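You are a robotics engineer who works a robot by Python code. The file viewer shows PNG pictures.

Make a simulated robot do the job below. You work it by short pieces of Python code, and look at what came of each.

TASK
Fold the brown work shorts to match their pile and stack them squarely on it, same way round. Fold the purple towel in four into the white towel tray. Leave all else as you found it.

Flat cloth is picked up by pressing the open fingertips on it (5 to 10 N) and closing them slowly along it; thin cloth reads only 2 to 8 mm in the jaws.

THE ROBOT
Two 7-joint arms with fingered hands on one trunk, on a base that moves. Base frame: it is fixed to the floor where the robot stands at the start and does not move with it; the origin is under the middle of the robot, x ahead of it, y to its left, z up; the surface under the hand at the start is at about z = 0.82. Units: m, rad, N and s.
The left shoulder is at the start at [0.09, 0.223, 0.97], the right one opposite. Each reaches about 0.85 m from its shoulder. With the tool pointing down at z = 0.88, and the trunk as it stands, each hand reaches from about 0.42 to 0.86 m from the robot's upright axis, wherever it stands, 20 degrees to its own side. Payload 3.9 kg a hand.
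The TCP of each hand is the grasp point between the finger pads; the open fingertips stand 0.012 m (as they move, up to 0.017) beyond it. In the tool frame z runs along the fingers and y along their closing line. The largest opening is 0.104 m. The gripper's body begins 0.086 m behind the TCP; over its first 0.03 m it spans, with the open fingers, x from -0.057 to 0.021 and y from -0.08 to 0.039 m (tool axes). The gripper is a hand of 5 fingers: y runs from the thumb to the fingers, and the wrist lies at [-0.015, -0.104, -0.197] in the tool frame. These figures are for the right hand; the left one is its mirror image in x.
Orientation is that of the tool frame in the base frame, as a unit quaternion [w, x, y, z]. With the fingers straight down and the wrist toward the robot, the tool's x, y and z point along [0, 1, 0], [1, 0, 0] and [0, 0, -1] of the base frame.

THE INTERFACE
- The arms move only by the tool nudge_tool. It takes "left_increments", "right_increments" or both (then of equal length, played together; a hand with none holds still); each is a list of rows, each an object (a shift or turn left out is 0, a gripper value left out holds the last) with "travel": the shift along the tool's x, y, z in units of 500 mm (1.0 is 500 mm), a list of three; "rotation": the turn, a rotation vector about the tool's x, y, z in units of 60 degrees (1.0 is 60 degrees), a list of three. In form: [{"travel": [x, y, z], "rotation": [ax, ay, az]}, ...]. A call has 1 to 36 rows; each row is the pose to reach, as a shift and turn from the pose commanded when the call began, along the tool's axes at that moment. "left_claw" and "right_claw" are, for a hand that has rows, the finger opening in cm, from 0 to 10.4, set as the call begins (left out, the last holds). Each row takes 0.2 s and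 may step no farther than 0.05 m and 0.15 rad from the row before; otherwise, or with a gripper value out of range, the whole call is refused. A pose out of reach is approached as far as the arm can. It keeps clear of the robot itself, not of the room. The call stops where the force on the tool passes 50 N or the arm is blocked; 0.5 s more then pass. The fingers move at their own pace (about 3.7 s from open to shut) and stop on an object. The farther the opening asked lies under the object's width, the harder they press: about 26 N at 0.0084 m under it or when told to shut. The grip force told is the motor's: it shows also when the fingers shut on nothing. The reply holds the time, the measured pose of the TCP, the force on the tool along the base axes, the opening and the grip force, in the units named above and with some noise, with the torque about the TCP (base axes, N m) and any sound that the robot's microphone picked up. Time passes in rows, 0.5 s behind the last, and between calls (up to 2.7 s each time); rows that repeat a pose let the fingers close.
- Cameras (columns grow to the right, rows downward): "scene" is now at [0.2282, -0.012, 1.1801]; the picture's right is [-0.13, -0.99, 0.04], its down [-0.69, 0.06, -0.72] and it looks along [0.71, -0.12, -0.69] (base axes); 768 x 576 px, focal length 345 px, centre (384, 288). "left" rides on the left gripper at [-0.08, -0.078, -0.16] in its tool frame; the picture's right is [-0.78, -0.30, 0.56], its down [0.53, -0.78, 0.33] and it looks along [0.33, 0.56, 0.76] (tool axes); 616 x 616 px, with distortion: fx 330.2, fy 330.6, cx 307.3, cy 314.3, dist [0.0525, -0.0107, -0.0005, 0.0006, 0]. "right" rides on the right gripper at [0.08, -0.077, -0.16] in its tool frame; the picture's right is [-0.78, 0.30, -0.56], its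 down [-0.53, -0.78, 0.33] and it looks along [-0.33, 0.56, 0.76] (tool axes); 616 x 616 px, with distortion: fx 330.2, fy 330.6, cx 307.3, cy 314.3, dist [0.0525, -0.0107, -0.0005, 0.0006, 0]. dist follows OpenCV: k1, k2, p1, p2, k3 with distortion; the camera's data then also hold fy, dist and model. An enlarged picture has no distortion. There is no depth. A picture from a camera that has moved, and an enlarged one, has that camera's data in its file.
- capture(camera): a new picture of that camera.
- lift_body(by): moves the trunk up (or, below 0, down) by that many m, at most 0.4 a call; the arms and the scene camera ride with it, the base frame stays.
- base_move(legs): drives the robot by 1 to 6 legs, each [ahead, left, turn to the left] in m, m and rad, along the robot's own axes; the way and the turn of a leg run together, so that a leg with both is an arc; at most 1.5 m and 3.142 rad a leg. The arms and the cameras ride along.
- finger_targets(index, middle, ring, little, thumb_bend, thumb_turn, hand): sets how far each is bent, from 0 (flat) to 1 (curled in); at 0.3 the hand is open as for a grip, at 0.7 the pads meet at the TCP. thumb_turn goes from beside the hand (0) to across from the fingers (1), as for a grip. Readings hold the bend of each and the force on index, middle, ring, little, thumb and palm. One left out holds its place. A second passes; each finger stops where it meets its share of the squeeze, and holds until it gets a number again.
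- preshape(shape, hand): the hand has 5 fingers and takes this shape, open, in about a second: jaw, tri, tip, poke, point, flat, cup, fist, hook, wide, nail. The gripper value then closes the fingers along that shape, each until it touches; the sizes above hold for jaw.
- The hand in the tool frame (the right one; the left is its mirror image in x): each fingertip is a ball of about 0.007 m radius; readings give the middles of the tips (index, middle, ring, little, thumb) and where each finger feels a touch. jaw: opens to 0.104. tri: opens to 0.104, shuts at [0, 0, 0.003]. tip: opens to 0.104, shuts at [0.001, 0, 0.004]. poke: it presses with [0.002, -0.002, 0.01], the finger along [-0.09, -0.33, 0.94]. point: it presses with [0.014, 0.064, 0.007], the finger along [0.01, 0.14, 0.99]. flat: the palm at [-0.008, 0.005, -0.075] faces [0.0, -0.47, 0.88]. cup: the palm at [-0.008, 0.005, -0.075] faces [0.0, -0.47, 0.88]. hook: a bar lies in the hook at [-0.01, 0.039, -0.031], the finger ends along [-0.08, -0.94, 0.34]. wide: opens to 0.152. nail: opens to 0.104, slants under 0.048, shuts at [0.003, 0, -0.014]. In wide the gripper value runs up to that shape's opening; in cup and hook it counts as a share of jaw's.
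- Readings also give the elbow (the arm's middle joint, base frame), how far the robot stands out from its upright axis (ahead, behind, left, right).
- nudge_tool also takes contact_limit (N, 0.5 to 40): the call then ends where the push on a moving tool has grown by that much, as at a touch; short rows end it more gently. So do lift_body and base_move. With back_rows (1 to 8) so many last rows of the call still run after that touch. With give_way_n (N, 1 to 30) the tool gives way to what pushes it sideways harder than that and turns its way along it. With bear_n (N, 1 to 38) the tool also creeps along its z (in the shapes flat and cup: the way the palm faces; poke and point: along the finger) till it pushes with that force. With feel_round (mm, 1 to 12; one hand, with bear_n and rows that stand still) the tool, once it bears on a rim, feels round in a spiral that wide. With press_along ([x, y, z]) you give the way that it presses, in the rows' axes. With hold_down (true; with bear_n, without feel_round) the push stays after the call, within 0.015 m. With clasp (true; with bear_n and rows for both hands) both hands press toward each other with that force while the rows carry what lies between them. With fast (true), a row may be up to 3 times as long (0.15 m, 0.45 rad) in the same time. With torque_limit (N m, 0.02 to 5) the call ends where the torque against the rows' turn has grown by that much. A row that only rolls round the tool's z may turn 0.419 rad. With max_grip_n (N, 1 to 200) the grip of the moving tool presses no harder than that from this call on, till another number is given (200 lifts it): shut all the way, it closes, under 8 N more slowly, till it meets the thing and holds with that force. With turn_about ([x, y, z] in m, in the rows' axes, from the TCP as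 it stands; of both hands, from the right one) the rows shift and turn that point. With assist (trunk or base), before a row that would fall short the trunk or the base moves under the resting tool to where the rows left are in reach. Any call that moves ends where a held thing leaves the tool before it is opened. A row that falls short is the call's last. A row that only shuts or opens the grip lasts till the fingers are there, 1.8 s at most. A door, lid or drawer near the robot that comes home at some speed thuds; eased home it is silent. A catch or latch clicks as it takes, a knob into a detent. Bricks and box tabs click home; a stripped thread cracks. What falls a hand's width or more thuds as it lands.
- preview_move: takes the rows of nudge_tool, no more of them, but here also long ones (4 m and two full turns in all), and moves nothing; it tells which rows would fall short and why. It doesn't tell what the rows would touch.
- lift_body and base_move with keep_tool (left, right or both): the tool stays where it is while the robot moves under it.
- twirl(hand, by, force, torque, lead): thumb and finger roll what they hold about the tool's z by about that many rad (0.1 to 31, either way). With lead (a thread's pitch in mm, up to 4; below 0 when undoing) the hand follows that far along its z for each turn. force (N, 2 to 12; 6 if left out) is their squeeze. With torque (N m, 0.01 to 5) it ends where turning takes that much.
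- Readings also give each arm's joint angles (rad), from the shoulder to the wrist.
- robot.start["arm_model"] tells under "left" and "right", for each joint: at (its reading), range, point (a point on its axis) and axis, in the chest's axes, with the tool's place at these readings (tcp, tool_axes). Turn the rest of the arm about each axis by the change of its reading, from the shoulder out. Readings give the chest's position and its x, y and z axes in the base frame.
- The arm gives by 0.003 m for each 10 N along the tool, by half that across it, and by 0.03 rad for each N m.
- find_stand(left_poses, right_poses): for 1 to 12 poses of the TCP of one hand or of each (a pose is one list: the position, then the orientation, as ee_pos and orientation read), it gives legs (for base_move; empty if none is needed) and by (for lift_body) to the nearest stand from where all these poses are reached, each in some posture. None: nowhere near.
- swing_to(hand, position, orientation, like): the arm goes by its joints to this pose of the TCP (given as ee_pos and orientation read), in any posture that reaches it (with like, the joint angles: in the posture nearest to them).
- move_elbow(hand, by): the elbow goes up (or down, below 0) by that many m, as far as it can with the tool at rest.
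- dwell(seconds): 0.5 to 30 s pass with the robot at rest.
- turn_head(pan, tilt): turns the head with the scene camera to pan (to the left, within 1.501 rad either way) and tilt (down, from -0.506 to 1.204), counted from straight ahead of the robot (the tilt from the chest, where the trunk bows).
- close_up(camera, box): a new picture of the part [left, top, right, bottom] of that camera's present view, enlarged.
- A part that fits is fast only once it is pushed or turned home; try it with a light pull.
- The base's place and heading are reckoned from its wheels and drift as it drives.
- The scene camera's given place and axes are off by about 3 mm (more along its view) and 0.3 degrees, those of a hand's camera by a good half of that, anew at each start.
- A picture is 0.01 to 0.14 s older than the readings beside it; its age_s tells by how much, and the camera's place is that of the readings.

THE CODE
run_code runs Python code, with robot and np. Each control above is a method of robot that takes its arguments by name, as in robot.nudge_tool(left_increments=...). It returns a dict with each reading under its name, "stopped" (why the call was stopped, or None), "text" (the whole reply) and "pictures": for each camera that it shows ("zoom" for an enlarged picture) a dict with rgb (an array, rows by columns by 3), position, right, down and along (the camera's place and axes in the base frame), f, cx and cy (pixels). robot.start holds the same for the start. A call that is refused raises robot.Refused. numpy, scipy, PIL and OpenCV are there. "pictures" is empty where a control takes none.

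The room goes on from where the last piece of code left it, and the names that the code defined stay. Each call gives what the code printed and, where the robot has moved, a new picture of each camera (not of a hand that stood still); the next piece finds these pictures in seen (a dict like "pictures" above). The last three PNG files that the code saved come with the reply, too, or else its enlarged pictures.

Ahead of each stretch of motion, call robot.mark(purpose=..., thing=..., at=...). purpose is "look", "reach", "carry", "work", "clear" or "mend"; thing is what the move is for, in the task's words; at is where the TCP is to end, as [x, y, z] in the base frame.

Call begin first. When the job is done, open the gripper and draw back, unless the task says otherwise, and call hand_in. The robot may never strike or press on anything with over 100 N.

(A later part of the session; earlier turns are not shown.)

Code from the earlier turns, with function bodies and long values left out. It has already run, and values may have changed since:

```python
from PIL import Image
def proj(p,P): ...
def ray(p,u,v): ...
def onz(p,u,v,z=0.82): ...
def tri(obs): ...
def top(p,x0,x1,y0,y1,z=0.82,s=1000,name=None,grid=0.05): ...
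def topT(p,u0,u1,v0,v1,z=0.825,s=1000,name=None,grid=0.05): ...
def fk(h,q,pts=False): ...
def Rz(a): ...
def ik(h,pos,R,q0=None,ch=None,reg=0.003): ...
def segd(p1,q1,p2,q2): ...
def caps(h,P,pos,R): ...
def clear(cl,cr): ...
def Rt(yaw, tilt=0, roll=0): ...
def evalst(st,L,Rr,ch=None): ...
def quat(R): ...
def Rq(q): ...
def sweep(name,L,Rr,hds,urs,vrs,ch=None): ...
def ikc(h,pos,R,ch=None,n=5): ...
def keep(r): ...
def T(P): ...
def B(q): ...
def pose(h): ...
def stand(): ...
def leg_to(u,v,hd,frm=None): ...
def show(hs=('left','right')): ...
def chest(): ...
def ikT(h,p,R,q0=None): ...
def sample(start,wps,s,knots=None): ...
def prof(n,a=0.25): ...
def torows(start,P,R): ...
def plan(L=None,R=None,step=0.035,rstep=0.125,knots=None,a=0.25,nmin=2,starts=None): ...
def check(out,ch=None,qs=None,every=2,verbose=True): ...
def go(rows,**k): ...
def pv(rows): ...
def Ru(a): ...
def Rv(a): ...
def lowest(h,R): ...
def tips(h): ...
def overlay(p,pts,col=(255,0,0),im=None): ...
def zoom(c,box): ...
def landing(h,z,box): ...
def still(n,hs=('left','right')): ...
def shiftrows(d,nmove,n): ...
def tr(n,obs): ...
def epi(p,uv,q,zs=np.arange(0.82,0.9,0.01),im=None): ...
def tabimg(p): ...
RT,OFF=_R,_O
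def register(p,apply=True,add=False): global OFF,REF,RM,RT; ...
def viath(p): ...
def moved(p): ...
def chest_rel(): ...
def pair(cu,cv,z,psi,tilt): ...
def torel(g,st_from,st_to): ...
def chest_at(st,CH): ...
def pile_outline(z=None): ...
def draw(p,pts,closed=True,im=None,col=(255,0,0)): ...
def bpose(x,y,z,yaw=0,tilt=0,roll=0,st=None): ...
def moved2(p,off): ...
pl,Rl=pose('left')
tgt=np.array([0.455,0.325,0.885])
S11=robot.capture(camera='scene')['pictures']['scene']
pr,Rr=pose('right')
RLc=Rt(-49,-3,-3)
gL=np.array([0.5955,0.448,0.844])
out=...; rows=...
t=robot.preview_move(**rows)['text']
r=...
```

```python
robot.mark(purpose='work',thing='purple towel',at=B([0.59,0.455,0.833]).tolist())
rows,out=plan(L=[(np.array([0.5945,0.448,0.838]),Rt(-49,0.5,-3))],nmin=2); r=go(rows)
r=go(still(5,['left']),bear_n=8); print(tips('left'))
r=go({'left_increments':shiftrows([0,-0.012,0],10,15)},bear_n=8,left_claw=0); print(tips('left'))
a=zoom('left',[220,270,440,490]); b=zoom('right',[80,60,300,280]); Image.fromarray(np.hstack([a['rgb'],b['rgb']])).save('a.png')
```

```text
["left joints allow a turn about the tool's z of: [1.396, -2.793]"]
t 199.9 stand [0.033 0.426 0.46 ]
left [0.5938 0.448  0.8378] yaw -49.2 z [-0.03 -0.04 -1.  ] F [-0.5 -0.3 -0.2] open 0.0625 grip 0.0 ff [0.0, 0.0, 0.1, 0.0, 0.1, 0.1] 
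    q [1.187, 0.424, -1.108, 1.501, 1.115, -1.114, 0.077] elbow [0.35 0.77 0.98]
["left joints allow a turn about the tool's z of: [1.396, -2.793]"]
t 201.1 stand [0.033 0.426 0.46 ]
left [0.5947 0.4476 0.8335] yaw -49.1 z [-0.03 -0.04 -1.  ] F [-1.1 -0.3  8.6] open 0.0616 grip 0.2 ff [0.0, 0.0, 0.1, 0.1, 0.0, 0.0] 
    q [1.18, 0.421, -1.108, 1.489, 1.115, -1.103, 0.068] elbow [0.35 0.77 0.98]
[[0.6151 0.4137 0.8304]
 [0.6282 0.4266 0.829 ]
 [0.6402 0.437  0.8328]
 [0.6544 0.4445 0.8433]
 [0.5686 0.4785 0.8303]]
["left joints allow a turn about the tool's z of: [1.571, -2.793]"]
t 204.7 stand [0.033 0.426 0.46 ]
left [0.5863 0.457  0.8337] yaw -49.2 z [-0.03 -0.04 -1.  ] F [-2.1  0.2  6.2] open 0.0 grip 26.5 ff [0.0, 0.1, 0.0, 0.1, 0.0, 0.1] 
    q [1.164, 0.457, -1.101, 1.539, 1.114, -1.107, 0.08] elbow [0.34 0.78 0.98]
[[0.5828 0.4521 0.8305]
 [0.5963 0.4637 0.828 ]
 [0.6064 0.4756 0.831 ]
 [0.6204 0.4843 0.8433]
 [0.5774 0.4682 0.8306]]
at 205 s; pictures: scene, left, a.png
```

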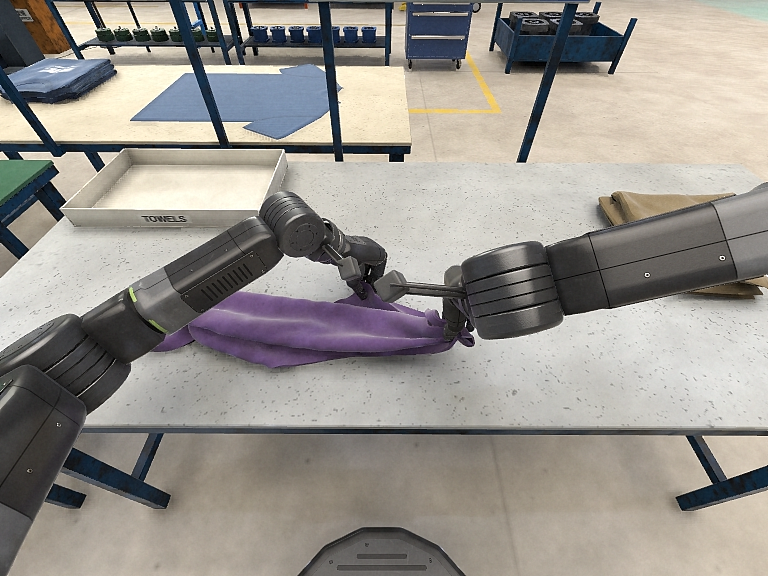

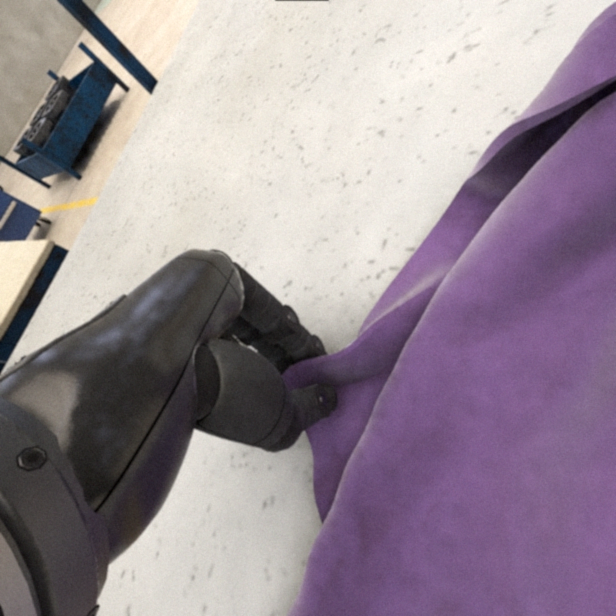

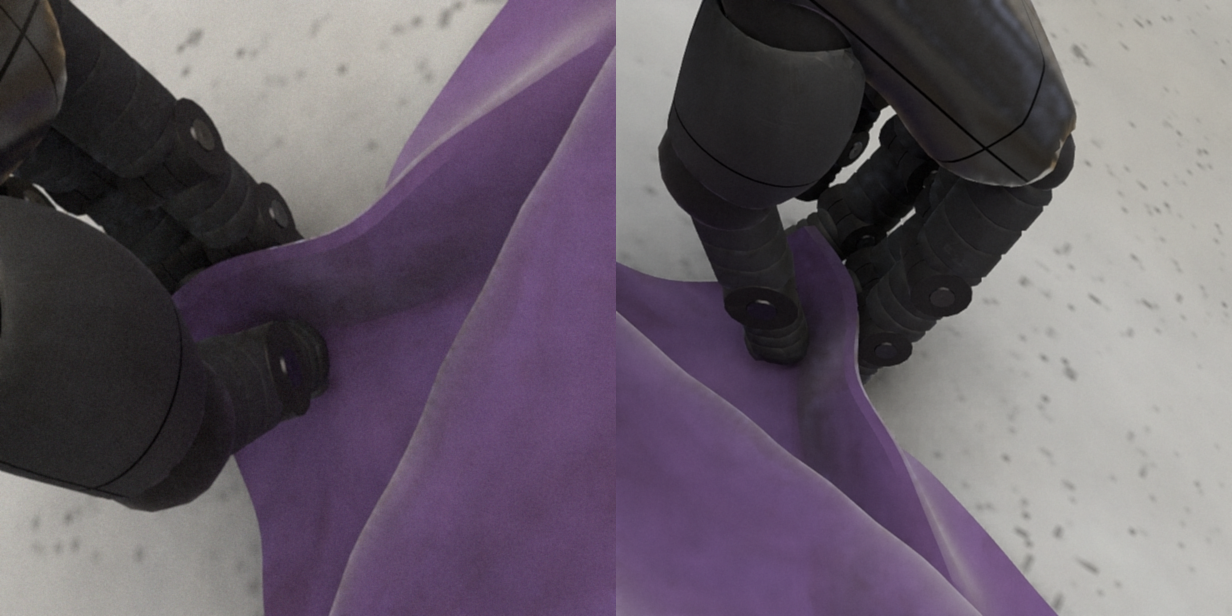

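```python
pl,Rl=pose('left'); pr,Rr=pose('right')
def side(u,z,sep,tilt,vc=0.43,roll=7): return (np.array([u,vc+sep/2,z]),Rt(0,tilt,-roll)),(np.array([u,vc-sep/2,z]),Rt(0,tilt,roll))
E=side(0.66,1.24,0.22,22)
rows,out=plan(L=[(pl+[0.005,0.02,0.1],Rt(-35,2,-5)),(np.array([0.62,0.53,1.06]),Rt(-8,10,-7)),E[0]],R=[(pr+[0.03,-0.005,0.05],Rt(-3,2,5)),(np.array([0.58,0.322,1.06]),Rt(0,10,7)),E[1]],knots=[0,0.25,0.58,1],step=0.03); check(out)
t=robot.preview_move(**rows)['text']; print(t[:150])
if 'would fall short' not in t:
    robot.mark(purpose='work',thing='purple towel',at=B(E[0][0]+[0,0,0.15]).tolist())
    r=go(rows); r=keep(robot.lift_body(by=0.15)); show(); print(chest_rel(),r['trunk travel left (down, up)'])
    r=keep(robot.turn_head(pan=0,tilt=0.65))
```

```text
rows 22 short {'left': np.float64(0.0), 'right': np.float64(0.0)} clear 0.020 elbow z 0.98 {'left': array([ 1.81,  0.4 , -0.89,  1.43,  0.83, -1.57,  0.79]), 'right': array([ 2.31,  0.53, -1.7 ,  1.44, -1.81,  1.14, -2.1 ])}
every row is in reach
left fingertips at the last pose, as now bent (base frame): [[0.797, 0.322, 1.234], [0.802, 0.34, 1.23], [0.804, 0.355, 1.231], 
["left joints allow a turn about the tool's z of: [1.745, -1.571]", "right joints allow a turn about the tool's z of: [1.571, -0.524]"]
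t 209.7 stand [0.033 0.426 0.46 ]
left [0.6615 0.5392 1.2361] yaw -0.1 z [ 0.37 -0.12 -0.92] F [-0.1 -0.4  0. ] open 0.0 grip 26.1 ff [0.0, 0.0, 0.1, 0.0, 0.0, 0.1] 
    q [1.798, 0.4, -0.878, 1.445, 0.824, -1.576, 0.787] elbow [0.37 0.77 1.17]
right [0.6602 0.3199 1.2391] yaw -0.2 z [ 0.37  0.12 -0.92] F [ 0.   0.3 -0.6] open 0.0 grip 26.1 ff [0.1, 0.0, 0.0, 0.0, 0.0, 0.1] 
    q [2.318, 0.539, -1.707, 1.456, -1.82, 1.143, -2.089] elbow [0.31 0.06 1.29]
t 212.0 stand [0.033 0.426 0.46 ]
left [0.6621 0.5392 1.3844] yaw -0.2 z [ 0.37 -0.12 -0.92] F [-0.4 -0.2  0.1] open 0.0 grip 26.5 ff [0.1, 0.0, 0.0, 0.0, 0.0, 0.1] 
    q [1.569, 0.227, -0.588, 1.347, 0.557, -1.642, 0.578] elbow [0.37 0.72 1.29]
right [0.6615 0.3191 1.3873] yaw -0.3 z [ 0.37  0.12 -0.92] F [-0.1  0.4 -0.4] open 0.0 grip 26.1 ff [0.0, 0.0, 0.0, 0.1, 0.0, 0.1] 
    q [2.061, 0.504, -1.499, 1.36, -1.951, 1.218, -2.18] elbow [0.31 0.07 1.41]
(array([-0.0227,  0.0009,  1.2695]), array([[ 1.    ,  0.0002,  0.0033],
       [-0.0002,  1.    , -0.0004],
       [-0.0034,  0.0004,  1.    ]])) [-0.384, 0.008]
at 213 s; pictures: scene, right, left
```

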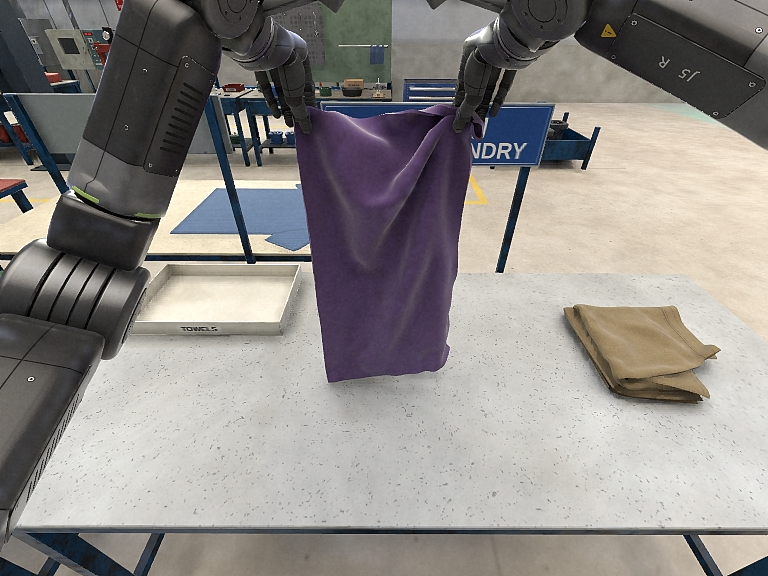

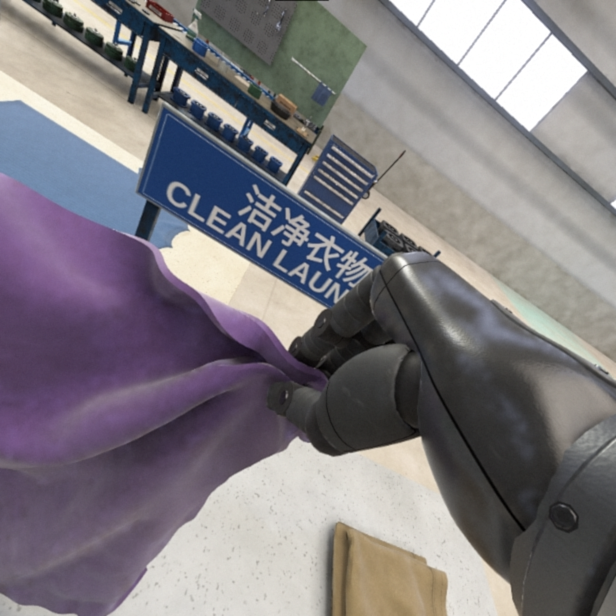

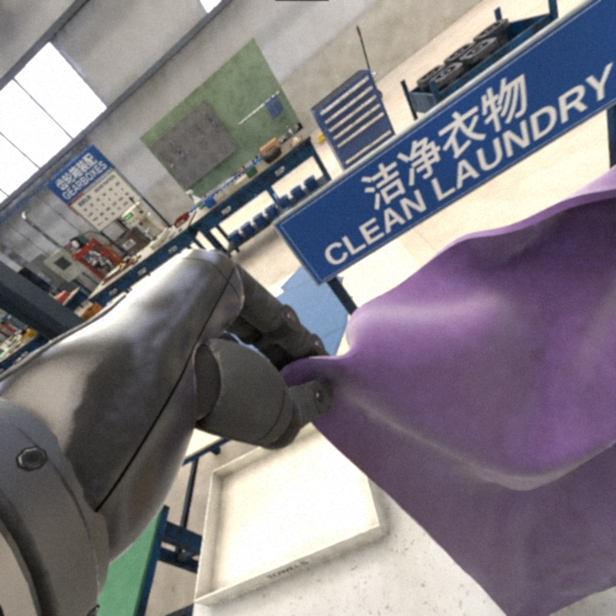

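```python
S12=seen['scene']
def onu(p,uv,u):
    d=RT.T@ray(p,*uv); c=T(p['position']); return c+d*(u-c[0])/d[0]
for q in [(329,382),(437,370),(449,347),(312,250),(459,240),(296,135),(472,150)]: print(q,onu(S12,q,0.665))
tr('bl',[(S12,329,382),(seen['left'],520,611)]); tr('br',[(S12,440,369),(seen['right'],108,614)])
a=zoom('scene',[270,90,510,270]); b=zoom('scene',[300,280,470,408]); Image.fromarray(np.hstack([a['rgb'],b['rgb']])).save('a.png')
CH2=chest_rel()
```

```text
(329, 382) [0.665  0.5701 0.7796]
(437, 370) [0.665  0.3028 0.8282]
(449, 347) [0.665  0.2829 0.9091]
(312, 250) [0.665  0.564  1.1652]
(459, 240) [0.665  0.2965 1.1871]
(296, 135) [0.665  0.5627 1.3642]
(472, 150) [0.665  0.2972 1.3431]
bl [0.6566 0.5605 0.7916] [array([ 2.9, -0.3]), array([-4.3,  2.4])]
br [0.6477 0.2968 0.853 ] [array([ 1.4, -0. ]), array([-2.3, -0.9])]
at 216 s; pictures: a.png
```

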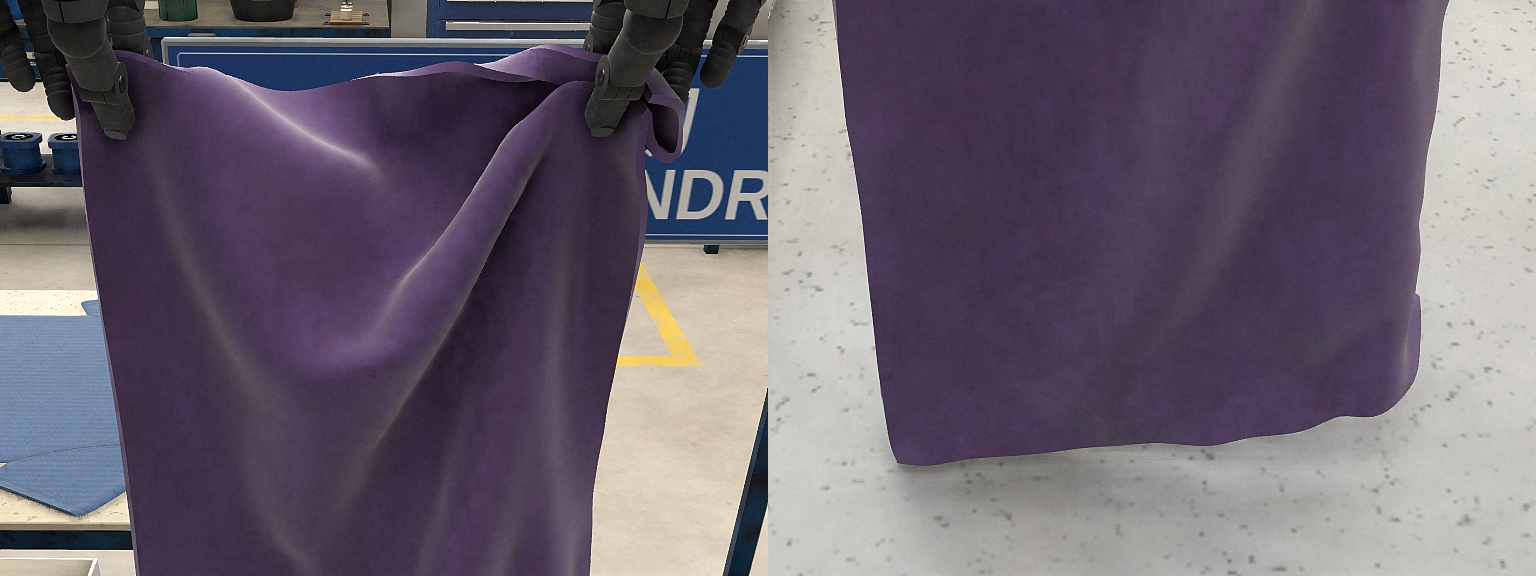

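```python
E=side(0.675,1.41,0.25,28)
rows,out=plan(L=[E[0]],R=[E[1]],step=0.008); check(out); r=go(rows)
a=zoom('scene',[260,70,520,265]); b=zoom('scene',[300,270,480,405]); c=zoom('right',[0,416,200,616])
Image.fromarray(np.hstack([a['rgb'],b['rgb']])).save('a.png'); Image.fromarray(c['rgb']).save('b.png')
```

```text
rows 6 short {'left': np.float64(0.0), 'right': np.float64(0.0)} clear 0.022 elbow z 1.29 {'left': array([ 1.58,  0.25, -0.58,  1.33,  0.53, -1.54,  0.54]), 'right': array([ 2.06,  0.53, -1.5 ,  1.34, -2.02,  1.14, -2.2 ])}
["left joints allow a turn about the tool's z of: [1.396, -1.396]", "right joints allow a turn about the tool's z of: [1.396, -0.524]"]
t 220.0 stand [0.033 0.426 0.46 ]
left [0.6753 0.5552 1.4093] yaw 0.1 z [ 0.46 -0.12 -0.88] F [-0.3 -0.4 -0.3] open 0.0 grip 26.4 ff [0.0, 0.0, 0.0, 0.1, 0.0, 0.0] 
    q [1.58, 0.253, -0.578, 1.342, 0.527, -1.553, 0.548] elbow [0.36 0.72 1.29]
right [0.674  0.3058 1.412 ] yaw 0.1 z [ 0.46  0.12 -0.88] F [ 0.1  0.4 -0.7] open 0.0 grip 26.2 ff [0.0, 0.0, 0.1, 0.0, 0.1, 0.0] 
    q [2.07, 0.527, -1.491, 1.347, -2.007, 1.152, -2.203] elbow [0.31 0.06 1.41]
at 220 s; pictures: scene, right, left, a.png, b.png
```

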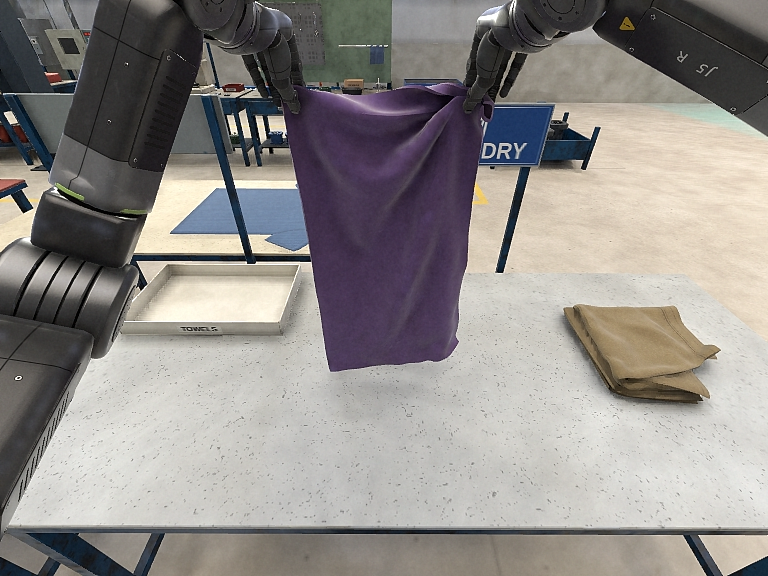

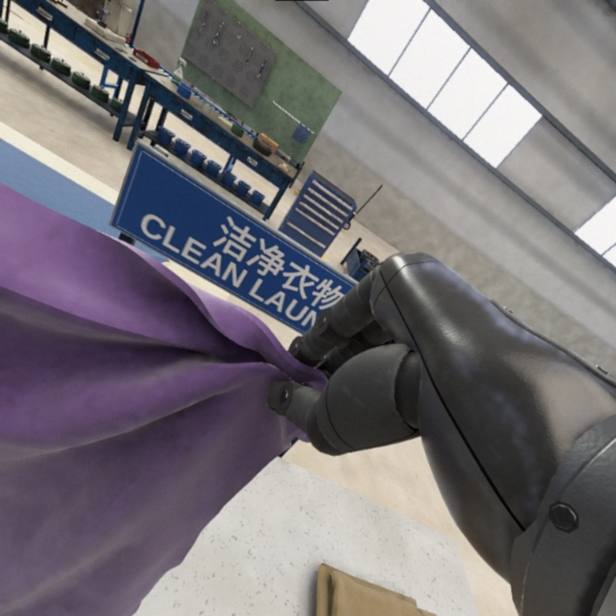

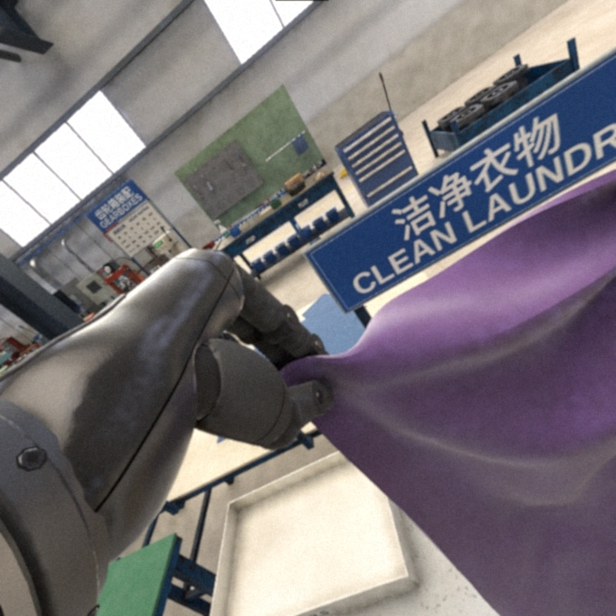

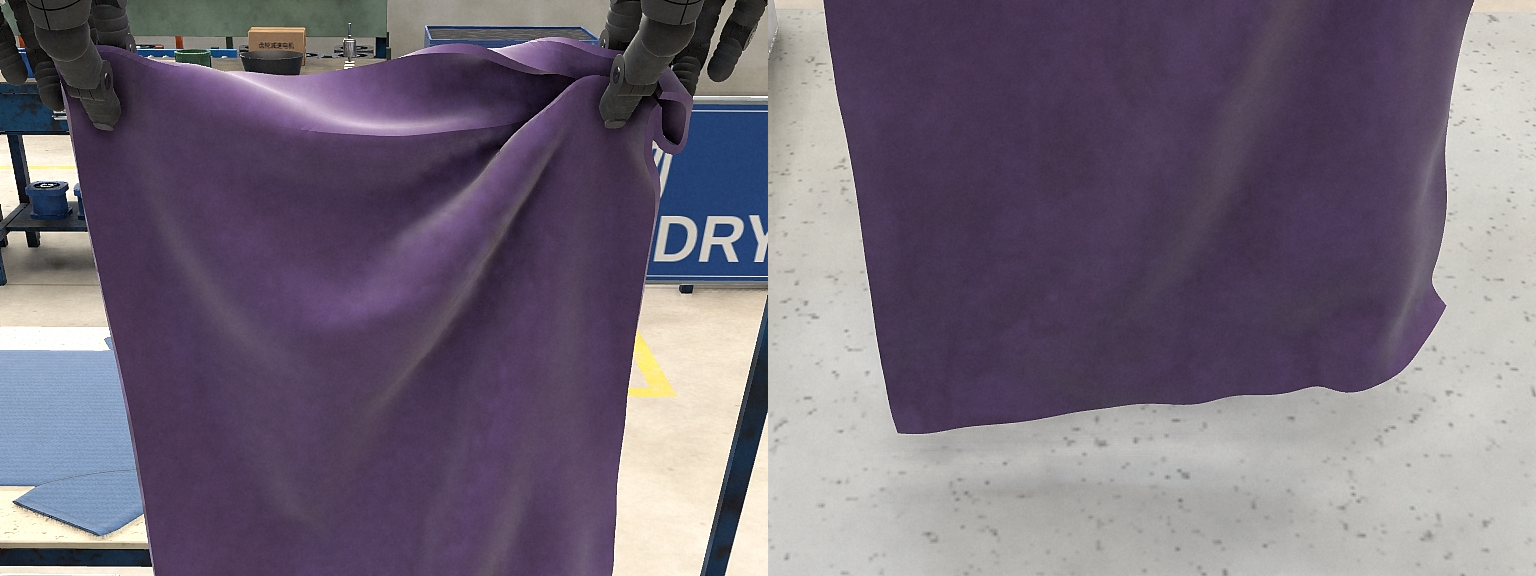

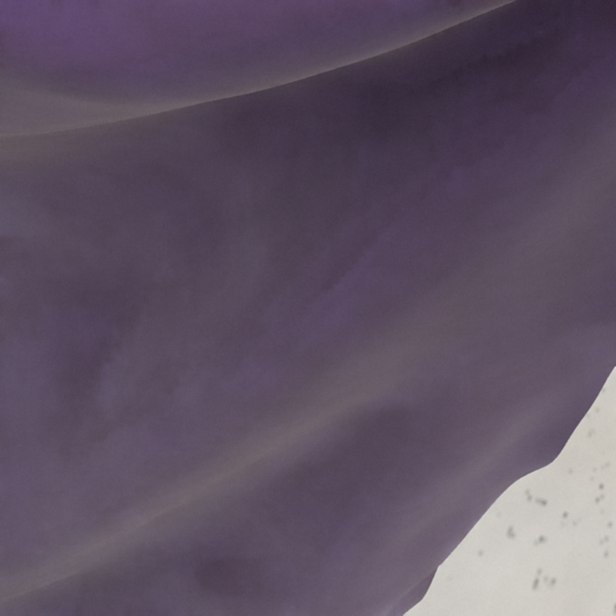

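```python
def side2(u,z,tilt,sep=0.268,du=0,dz=0,roll=6):
    l,r_=side(u,z,sep,tilt,roll=roll); return l,(r_[0]+[du,0,dz],r_[1])
WP=[side2(0.775,1.415,35,dz=-0.015),side2(0.765,1.37,33,dz=-0.02),side2(0.60,1.225,25,dz=-0.02),side2(0.44,1.085,15,dz=-0.02)]
rows,out=plan(L=[w[0] for w in WP],R=[w[1] for w in WP],knots=[0,0.25,0.36,0.68,1],step=0.022,a=0.12); check(out)
t=robot.preview_move(**rows)['text']; print(t[:250])
if 'would fall short' not in t:
    robot.mark(purpose='work',thing='purple towel',at=B([0.69,0.564,0.85]).tolist())
    r=go(rows); S13=robot.capture(camera='scene')['pictures']['scene']; topT(S13,0.35,1.0,0.05,0.8,z=0.825,s=1400,name='a.png')
```

```text
rows 36 short {'left': np.float64(0.0), 'right': np.float64(0.0)} clear 0.050 elbow z 1.06 {'left': array([ 0.65,  0.62, -0.66,  2.46,  0.36, -1.77,  0.99]), 'right': array([ 1.56,  0.9 , -1.75,  2.46, -2.64,  1.42, -1.41])}
every row is in reach
left fingertips at the last pose, as now bent (base frame): [[0.592, 0.409, 1.083], [0.598, 0.424, 1.079], [0.598, 0.442, 1.081], [0.603, 0.458, 1.093], [0.581, 0.42, 1.08]]
right fingertips at the last pose, as now bent (base f
["left joints allow a turn about the tool's z of: [4.538, -0.349]", "right joints allow a turn about the tool's z of: [5.061, -1.047]"]
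t 230.0 stand [0.033 0.426 0.46 ]
left [0.4384 0.5632 1.0857] yaw 0.1 z [ 0.26 -0.11 -0.96] F [-0.3 -2.5 -0.3] open 0.0 grip 26.3 ff [0.0, 0.0, 0.0, 0.1, 0.0, 0.0] 
    q [0.642, 0.604, -0.653, 2.468, 0.344, -1.784, 0.981] elbow [0.22 0.83 1.06]
right [0.4399 0.2965 1.0643] yaw -0.2 z [ 0.27  0.11 -0.96] F [ 0.1  1.9 -0.1] open 0.0 grip 26.1 ff [0.1, 0.1, 0.0, 0.0, 0.1, 0.1] 
    q [1.55, 0.902, -1.752, 2.464, -2.667, 1.428, -1.405] elbow [ 0.27 -0.04  1.26]
at 230 s; pictures: scene, right, left, a.png
```

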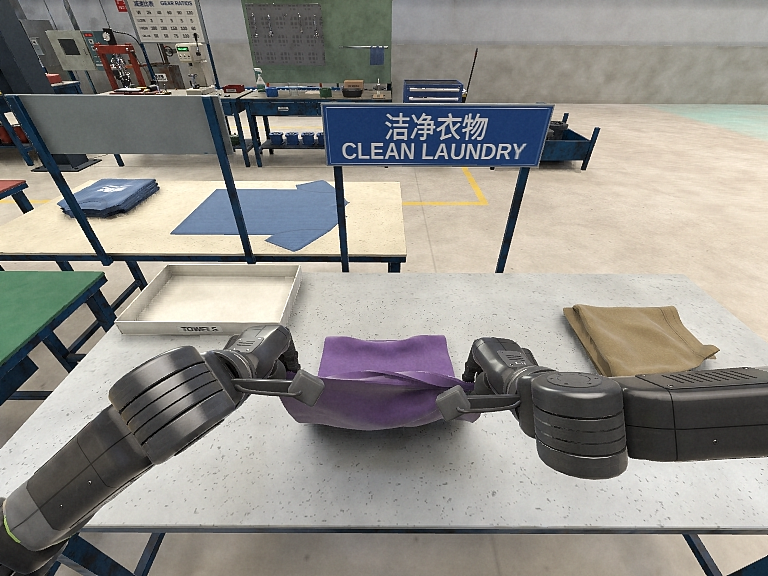

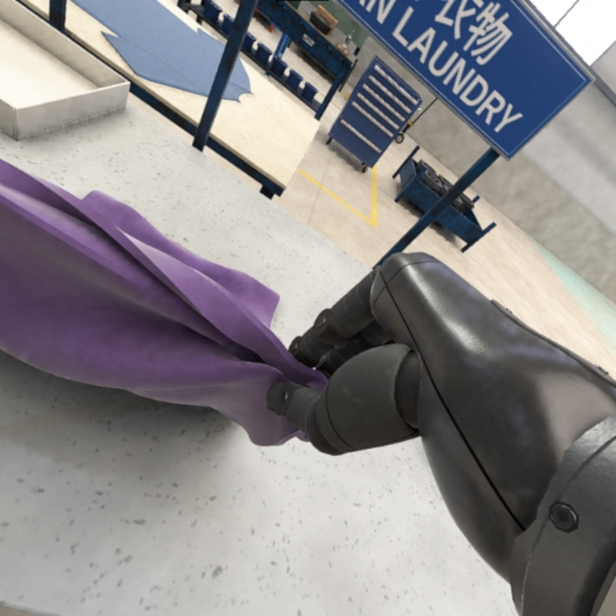

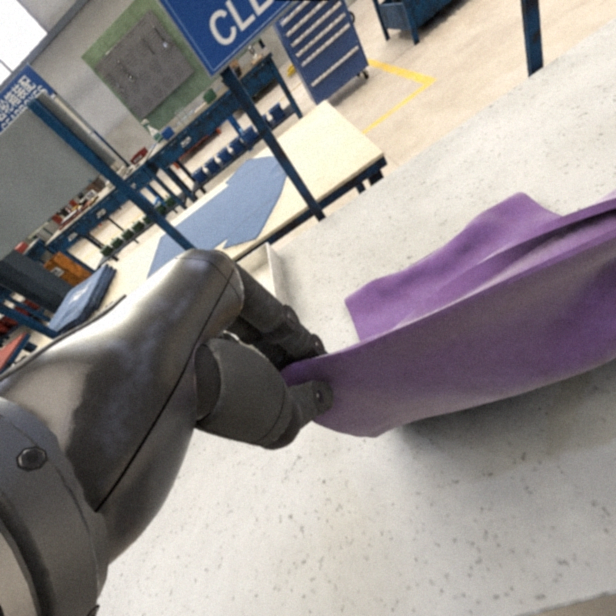

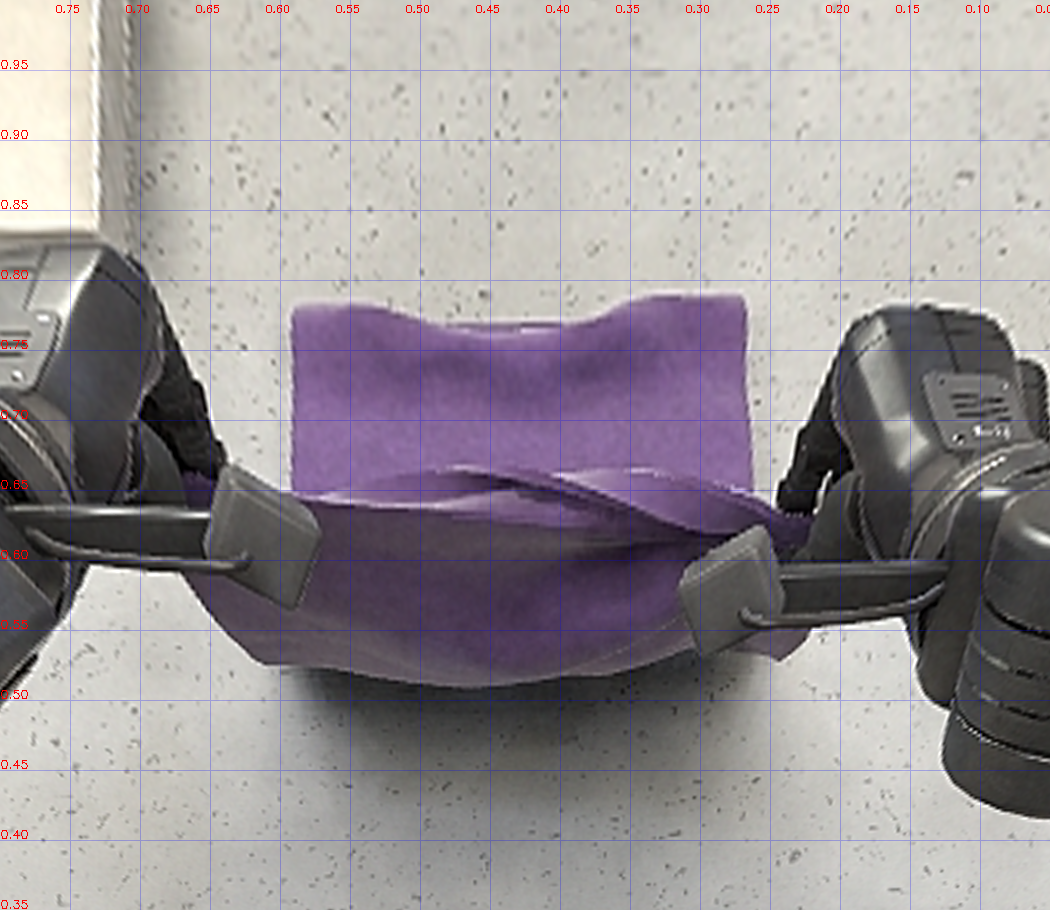

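```python
a=zoom('scene',[305,305,465,425]); b=zoom('right',[70,160,300,390]); c=zoom('left',[330,150,560,380])
Image.fromarray(a['rgb']).save('a.png'); Image.fromarray(np.hstack([c['rgb'],b['rgb']])).save('b.png')
tr('fl',[(seen['scene'],326,337),(seen['left'],345,300),(seen['right'],92,191)]); tr('fr',[(seen['scene'],445,335),(seen['left'],522,192),(seen['right'],279,294)])
```

```text
fl [0.7589 0.5828 0.842 ] [array([0.8, 0.7]), array([-0.6,  1.9]), array([ 1.9, -2.2])]
fr [0.7627 0.2718 0.8489] [array([0.1, 0.4]), array([-0.4,  0.1]), array([ 0.3, -0.4])]
at 231 s; pictures: a.png, b.png
```

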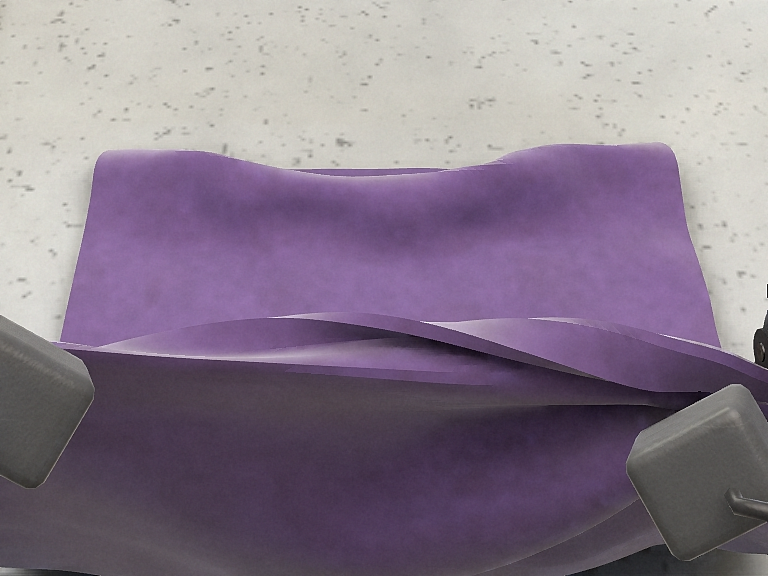

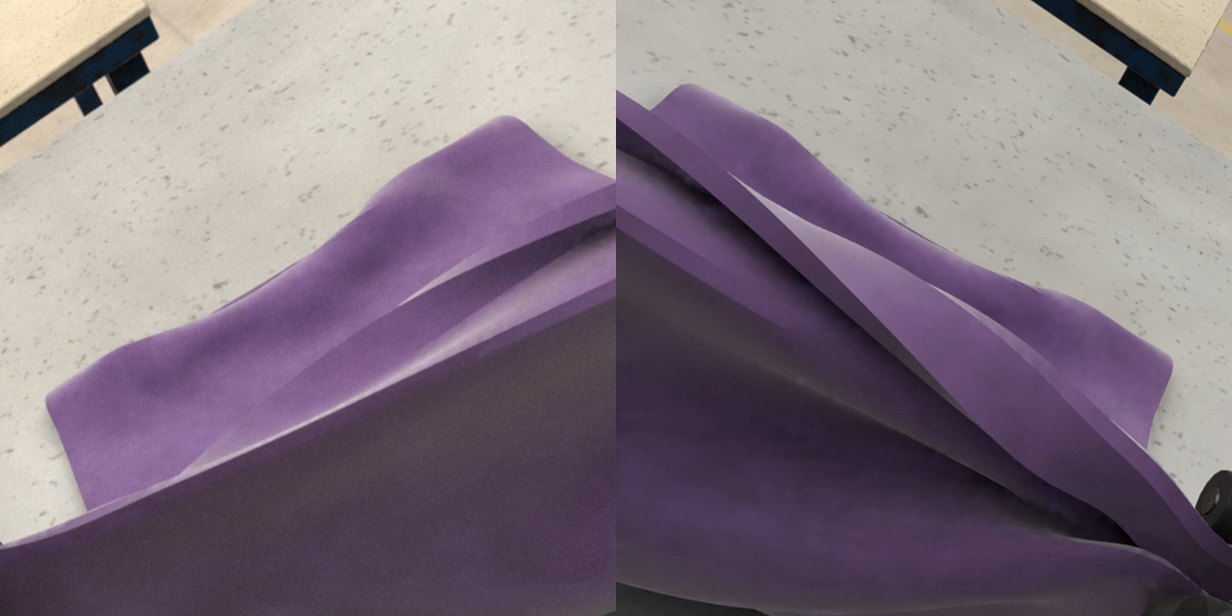

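```python
u0,v0,h0=stand()
r=keep(robot.base_move(legs=[leg_to(u0-0.08,v0,h0)]))
S14=robot.capture(camera='scene')['pictures']['scene']; register(S14); show()
a=zoom('scene',[290,290,490,440]); Image.fromarray(a['rgb']).save('b.png'); topT(S14,0.35,1.0,0.05,0.8,z=0.825,s=1400,name='a.png');
```

```text
register: du,dv (mm) [ 3.2 -1.5] deg -0.02 score 0.36 n 24129
t 232.2 stand [-0.042  0.428  0.613]
left [0.3581 0.5624 1.0859] yaw 0.1 z [ 0.26 -0.1  -0.96] F [-0.3 -1.5 -0.3] open 0.0 grip 25.8 ff [0.0, 0.1, 0.1, 0.0, 0.0, 0.1] 
    q [0.644, 0.602, -0.654, 2.468, 0.344, -1.785, 0.981] elbow [0.14 0.83 1.06]
right [0.3601 0.2961 1.0652] yaw -0.3 z [ 0.27  0.11 -0.96] F [ 0.4  2.4 -0.5] open 0.0 grip 26.0 ff [0.0, 0.0, 0.0, 0.0, 0.0, 0.0] 
    q [1.552, 0.902, -1.751, 2.463, -2.66, 1.426, -1.408] elbow [ 0.19 -0.04  1.26]
at 233 s; pictures: scene, right, left, b.png, a.png
```

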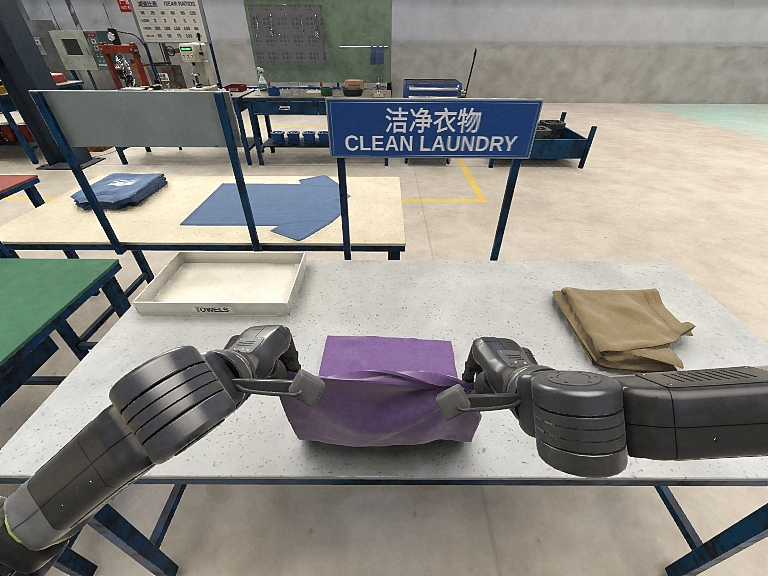

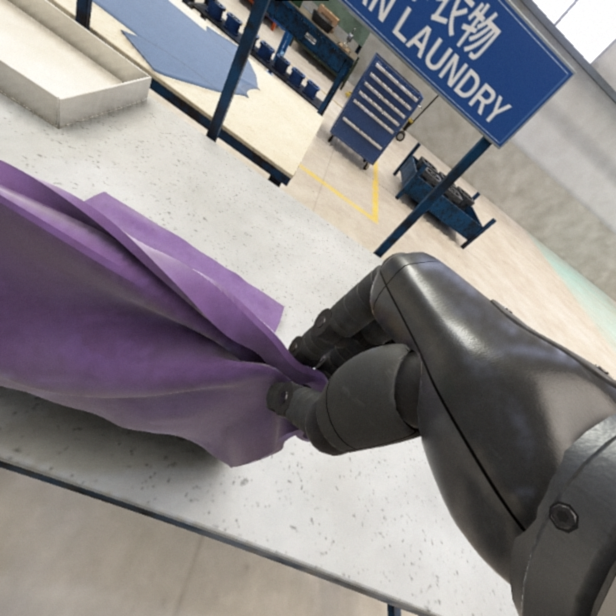

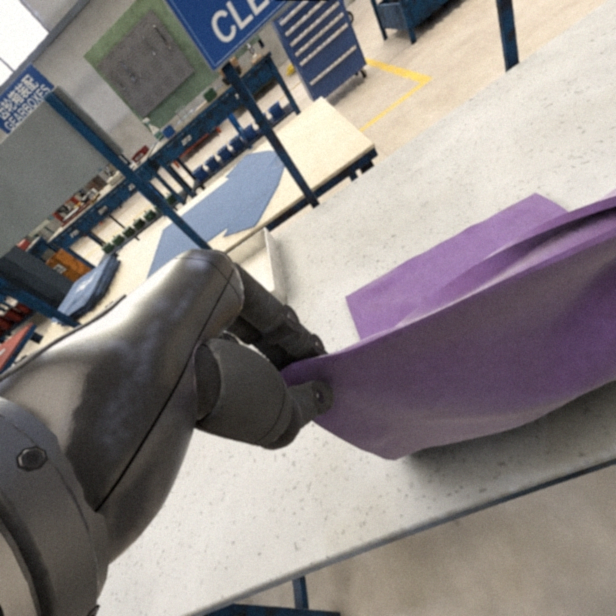

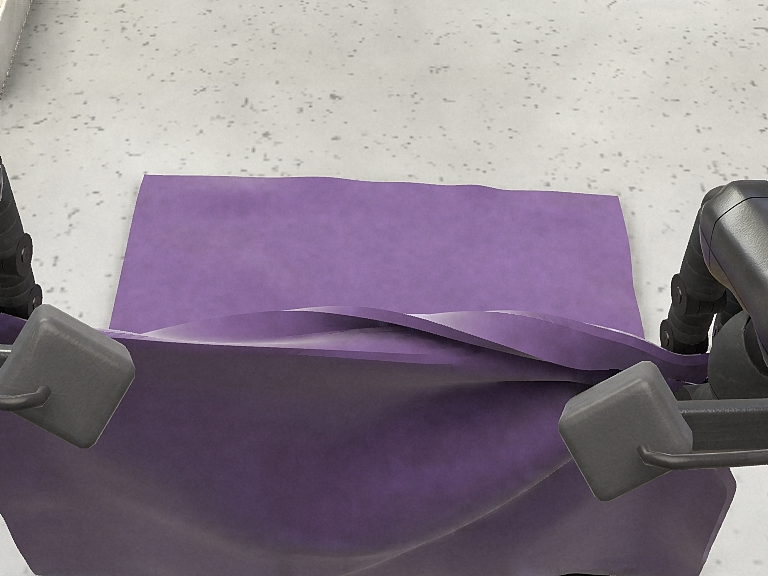

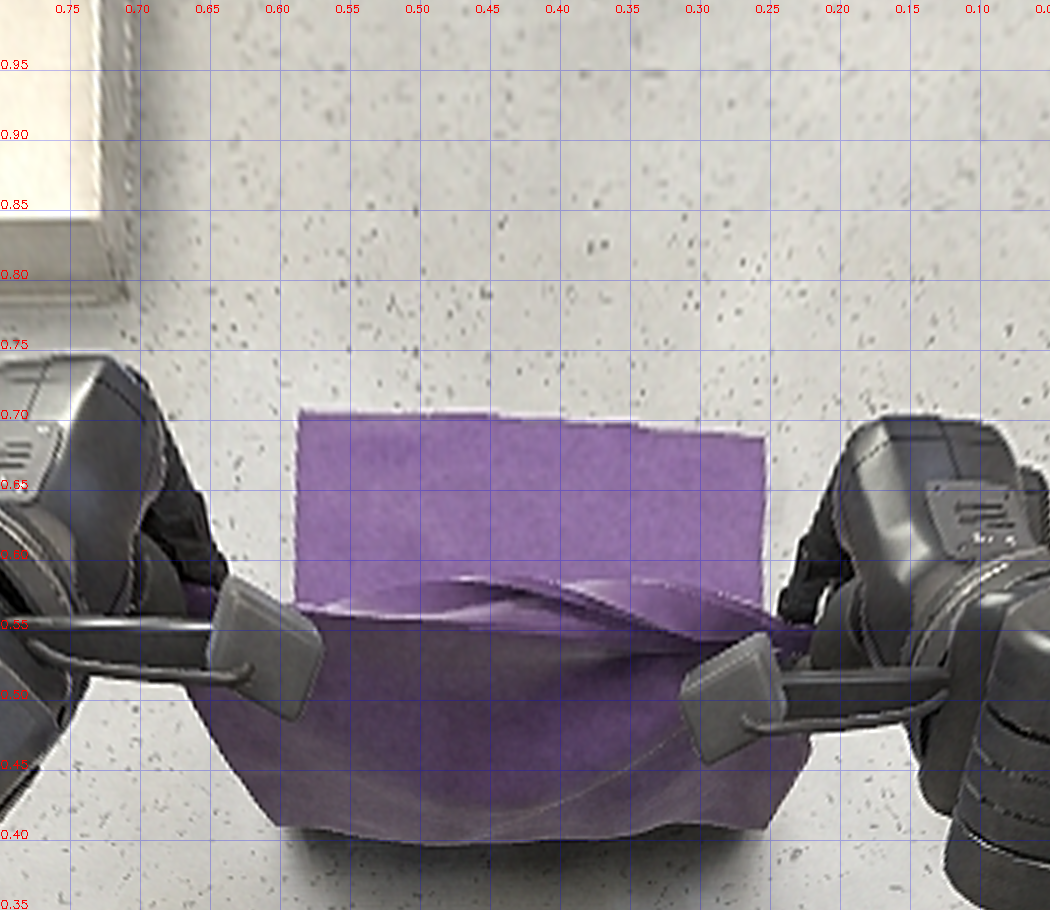

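```python
def LR(ul,zl,ur,zr,tilt): return (np.array([ul,0.56,zl]),Rt(0,tilt,-5)),(np.array([ur,0.297,zr]),Rt(0,tilt,5))
WP=[LR(0.43,1.072,0.42,1.035,12),LR(0.55,0.985,0.52,0.96,8),LR(0.646,0.856,0.60,0.856,3)]
rows,out=plan(L=[w[0] for w in WP],R=[w[1] for w in WP],knots=[0,0.2,0.58,1],step=0.02,a=0.2); check(out)
t=robot.preview_move(**rows)['text']; print(t[:350])
if 'would fall short' not in t:
    r=go(rows); S15=robot.capture(camera='scene')['pictures']['scene']; topT(S15,0.33,0.85,0.1,0.75,z=0.828,s=1600,name='a.png')
```

```text
rows 26 short {'left': np.float64(0.0), 'right': np.float64(0.0)} clear 0.057 elbow z 1.06 {'left': array([ 0.98,  0.1 , -0.76,  0.61,  0.48, -0.76,  0.43]), 'right': array([ 1.28,  0.38, -1.83,  1.03, -2.3 ,  0.63, -1.95])}
every row is in reach
left fingertips at the last pose, as now bent (base frame): [[0.787, 0.347, 0.852], [0.792, 0.363, 0.849], [0.793, 0.381, 0.852], [0.8, 0.396, 0.864], [0.775, 0.36, 0.853]]
right fingertips at the last pose, as now bent (base frame): [[0.674, 0.121, 0.851], [0.664, 0.103, 0.85], [0.657, 0.09, 0.852], [0.655, 0.074, 0.863], [0.
["left joints allow a turn about the tool's z of: [0.349, -0.698]", "right joints allow a turn about the tool's z of: [1.047, -0.349]"]
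t 239.8 stand [-0.041  0.428  0.613]
left [0.6474 0.559  0.8549] yaw 0.0 z [ 0.06 -0.09 -0.99] F [-0.9 -1.1 -0.2] open 0.0 grip 26.4 ff [0.0, 0.0, 0.0, 0.0, 0.0, 0.0] 
    q [0.96, 0.115, -0.752, 0.66, 0.461, -0.77, 0.447] elbow [0.24 0.68 1.1 ]
right [0.6026 0.2962 0.8549] yaw 0.0 z [ 0.05  0.09 -0.99] F [ 0.2  0.9 -0.2] open 0.0 grip 26.1 ff [0.0, 0.0, 0.0, 0.0, 0.1, 0.0] 
    q [1.279, 0.389, -1.815, 1.049, -2.314, 0.632, -1.946] elbow [0.27 0.1  1.18]
at 240 s; pictures: scene, right, left, a.png
```

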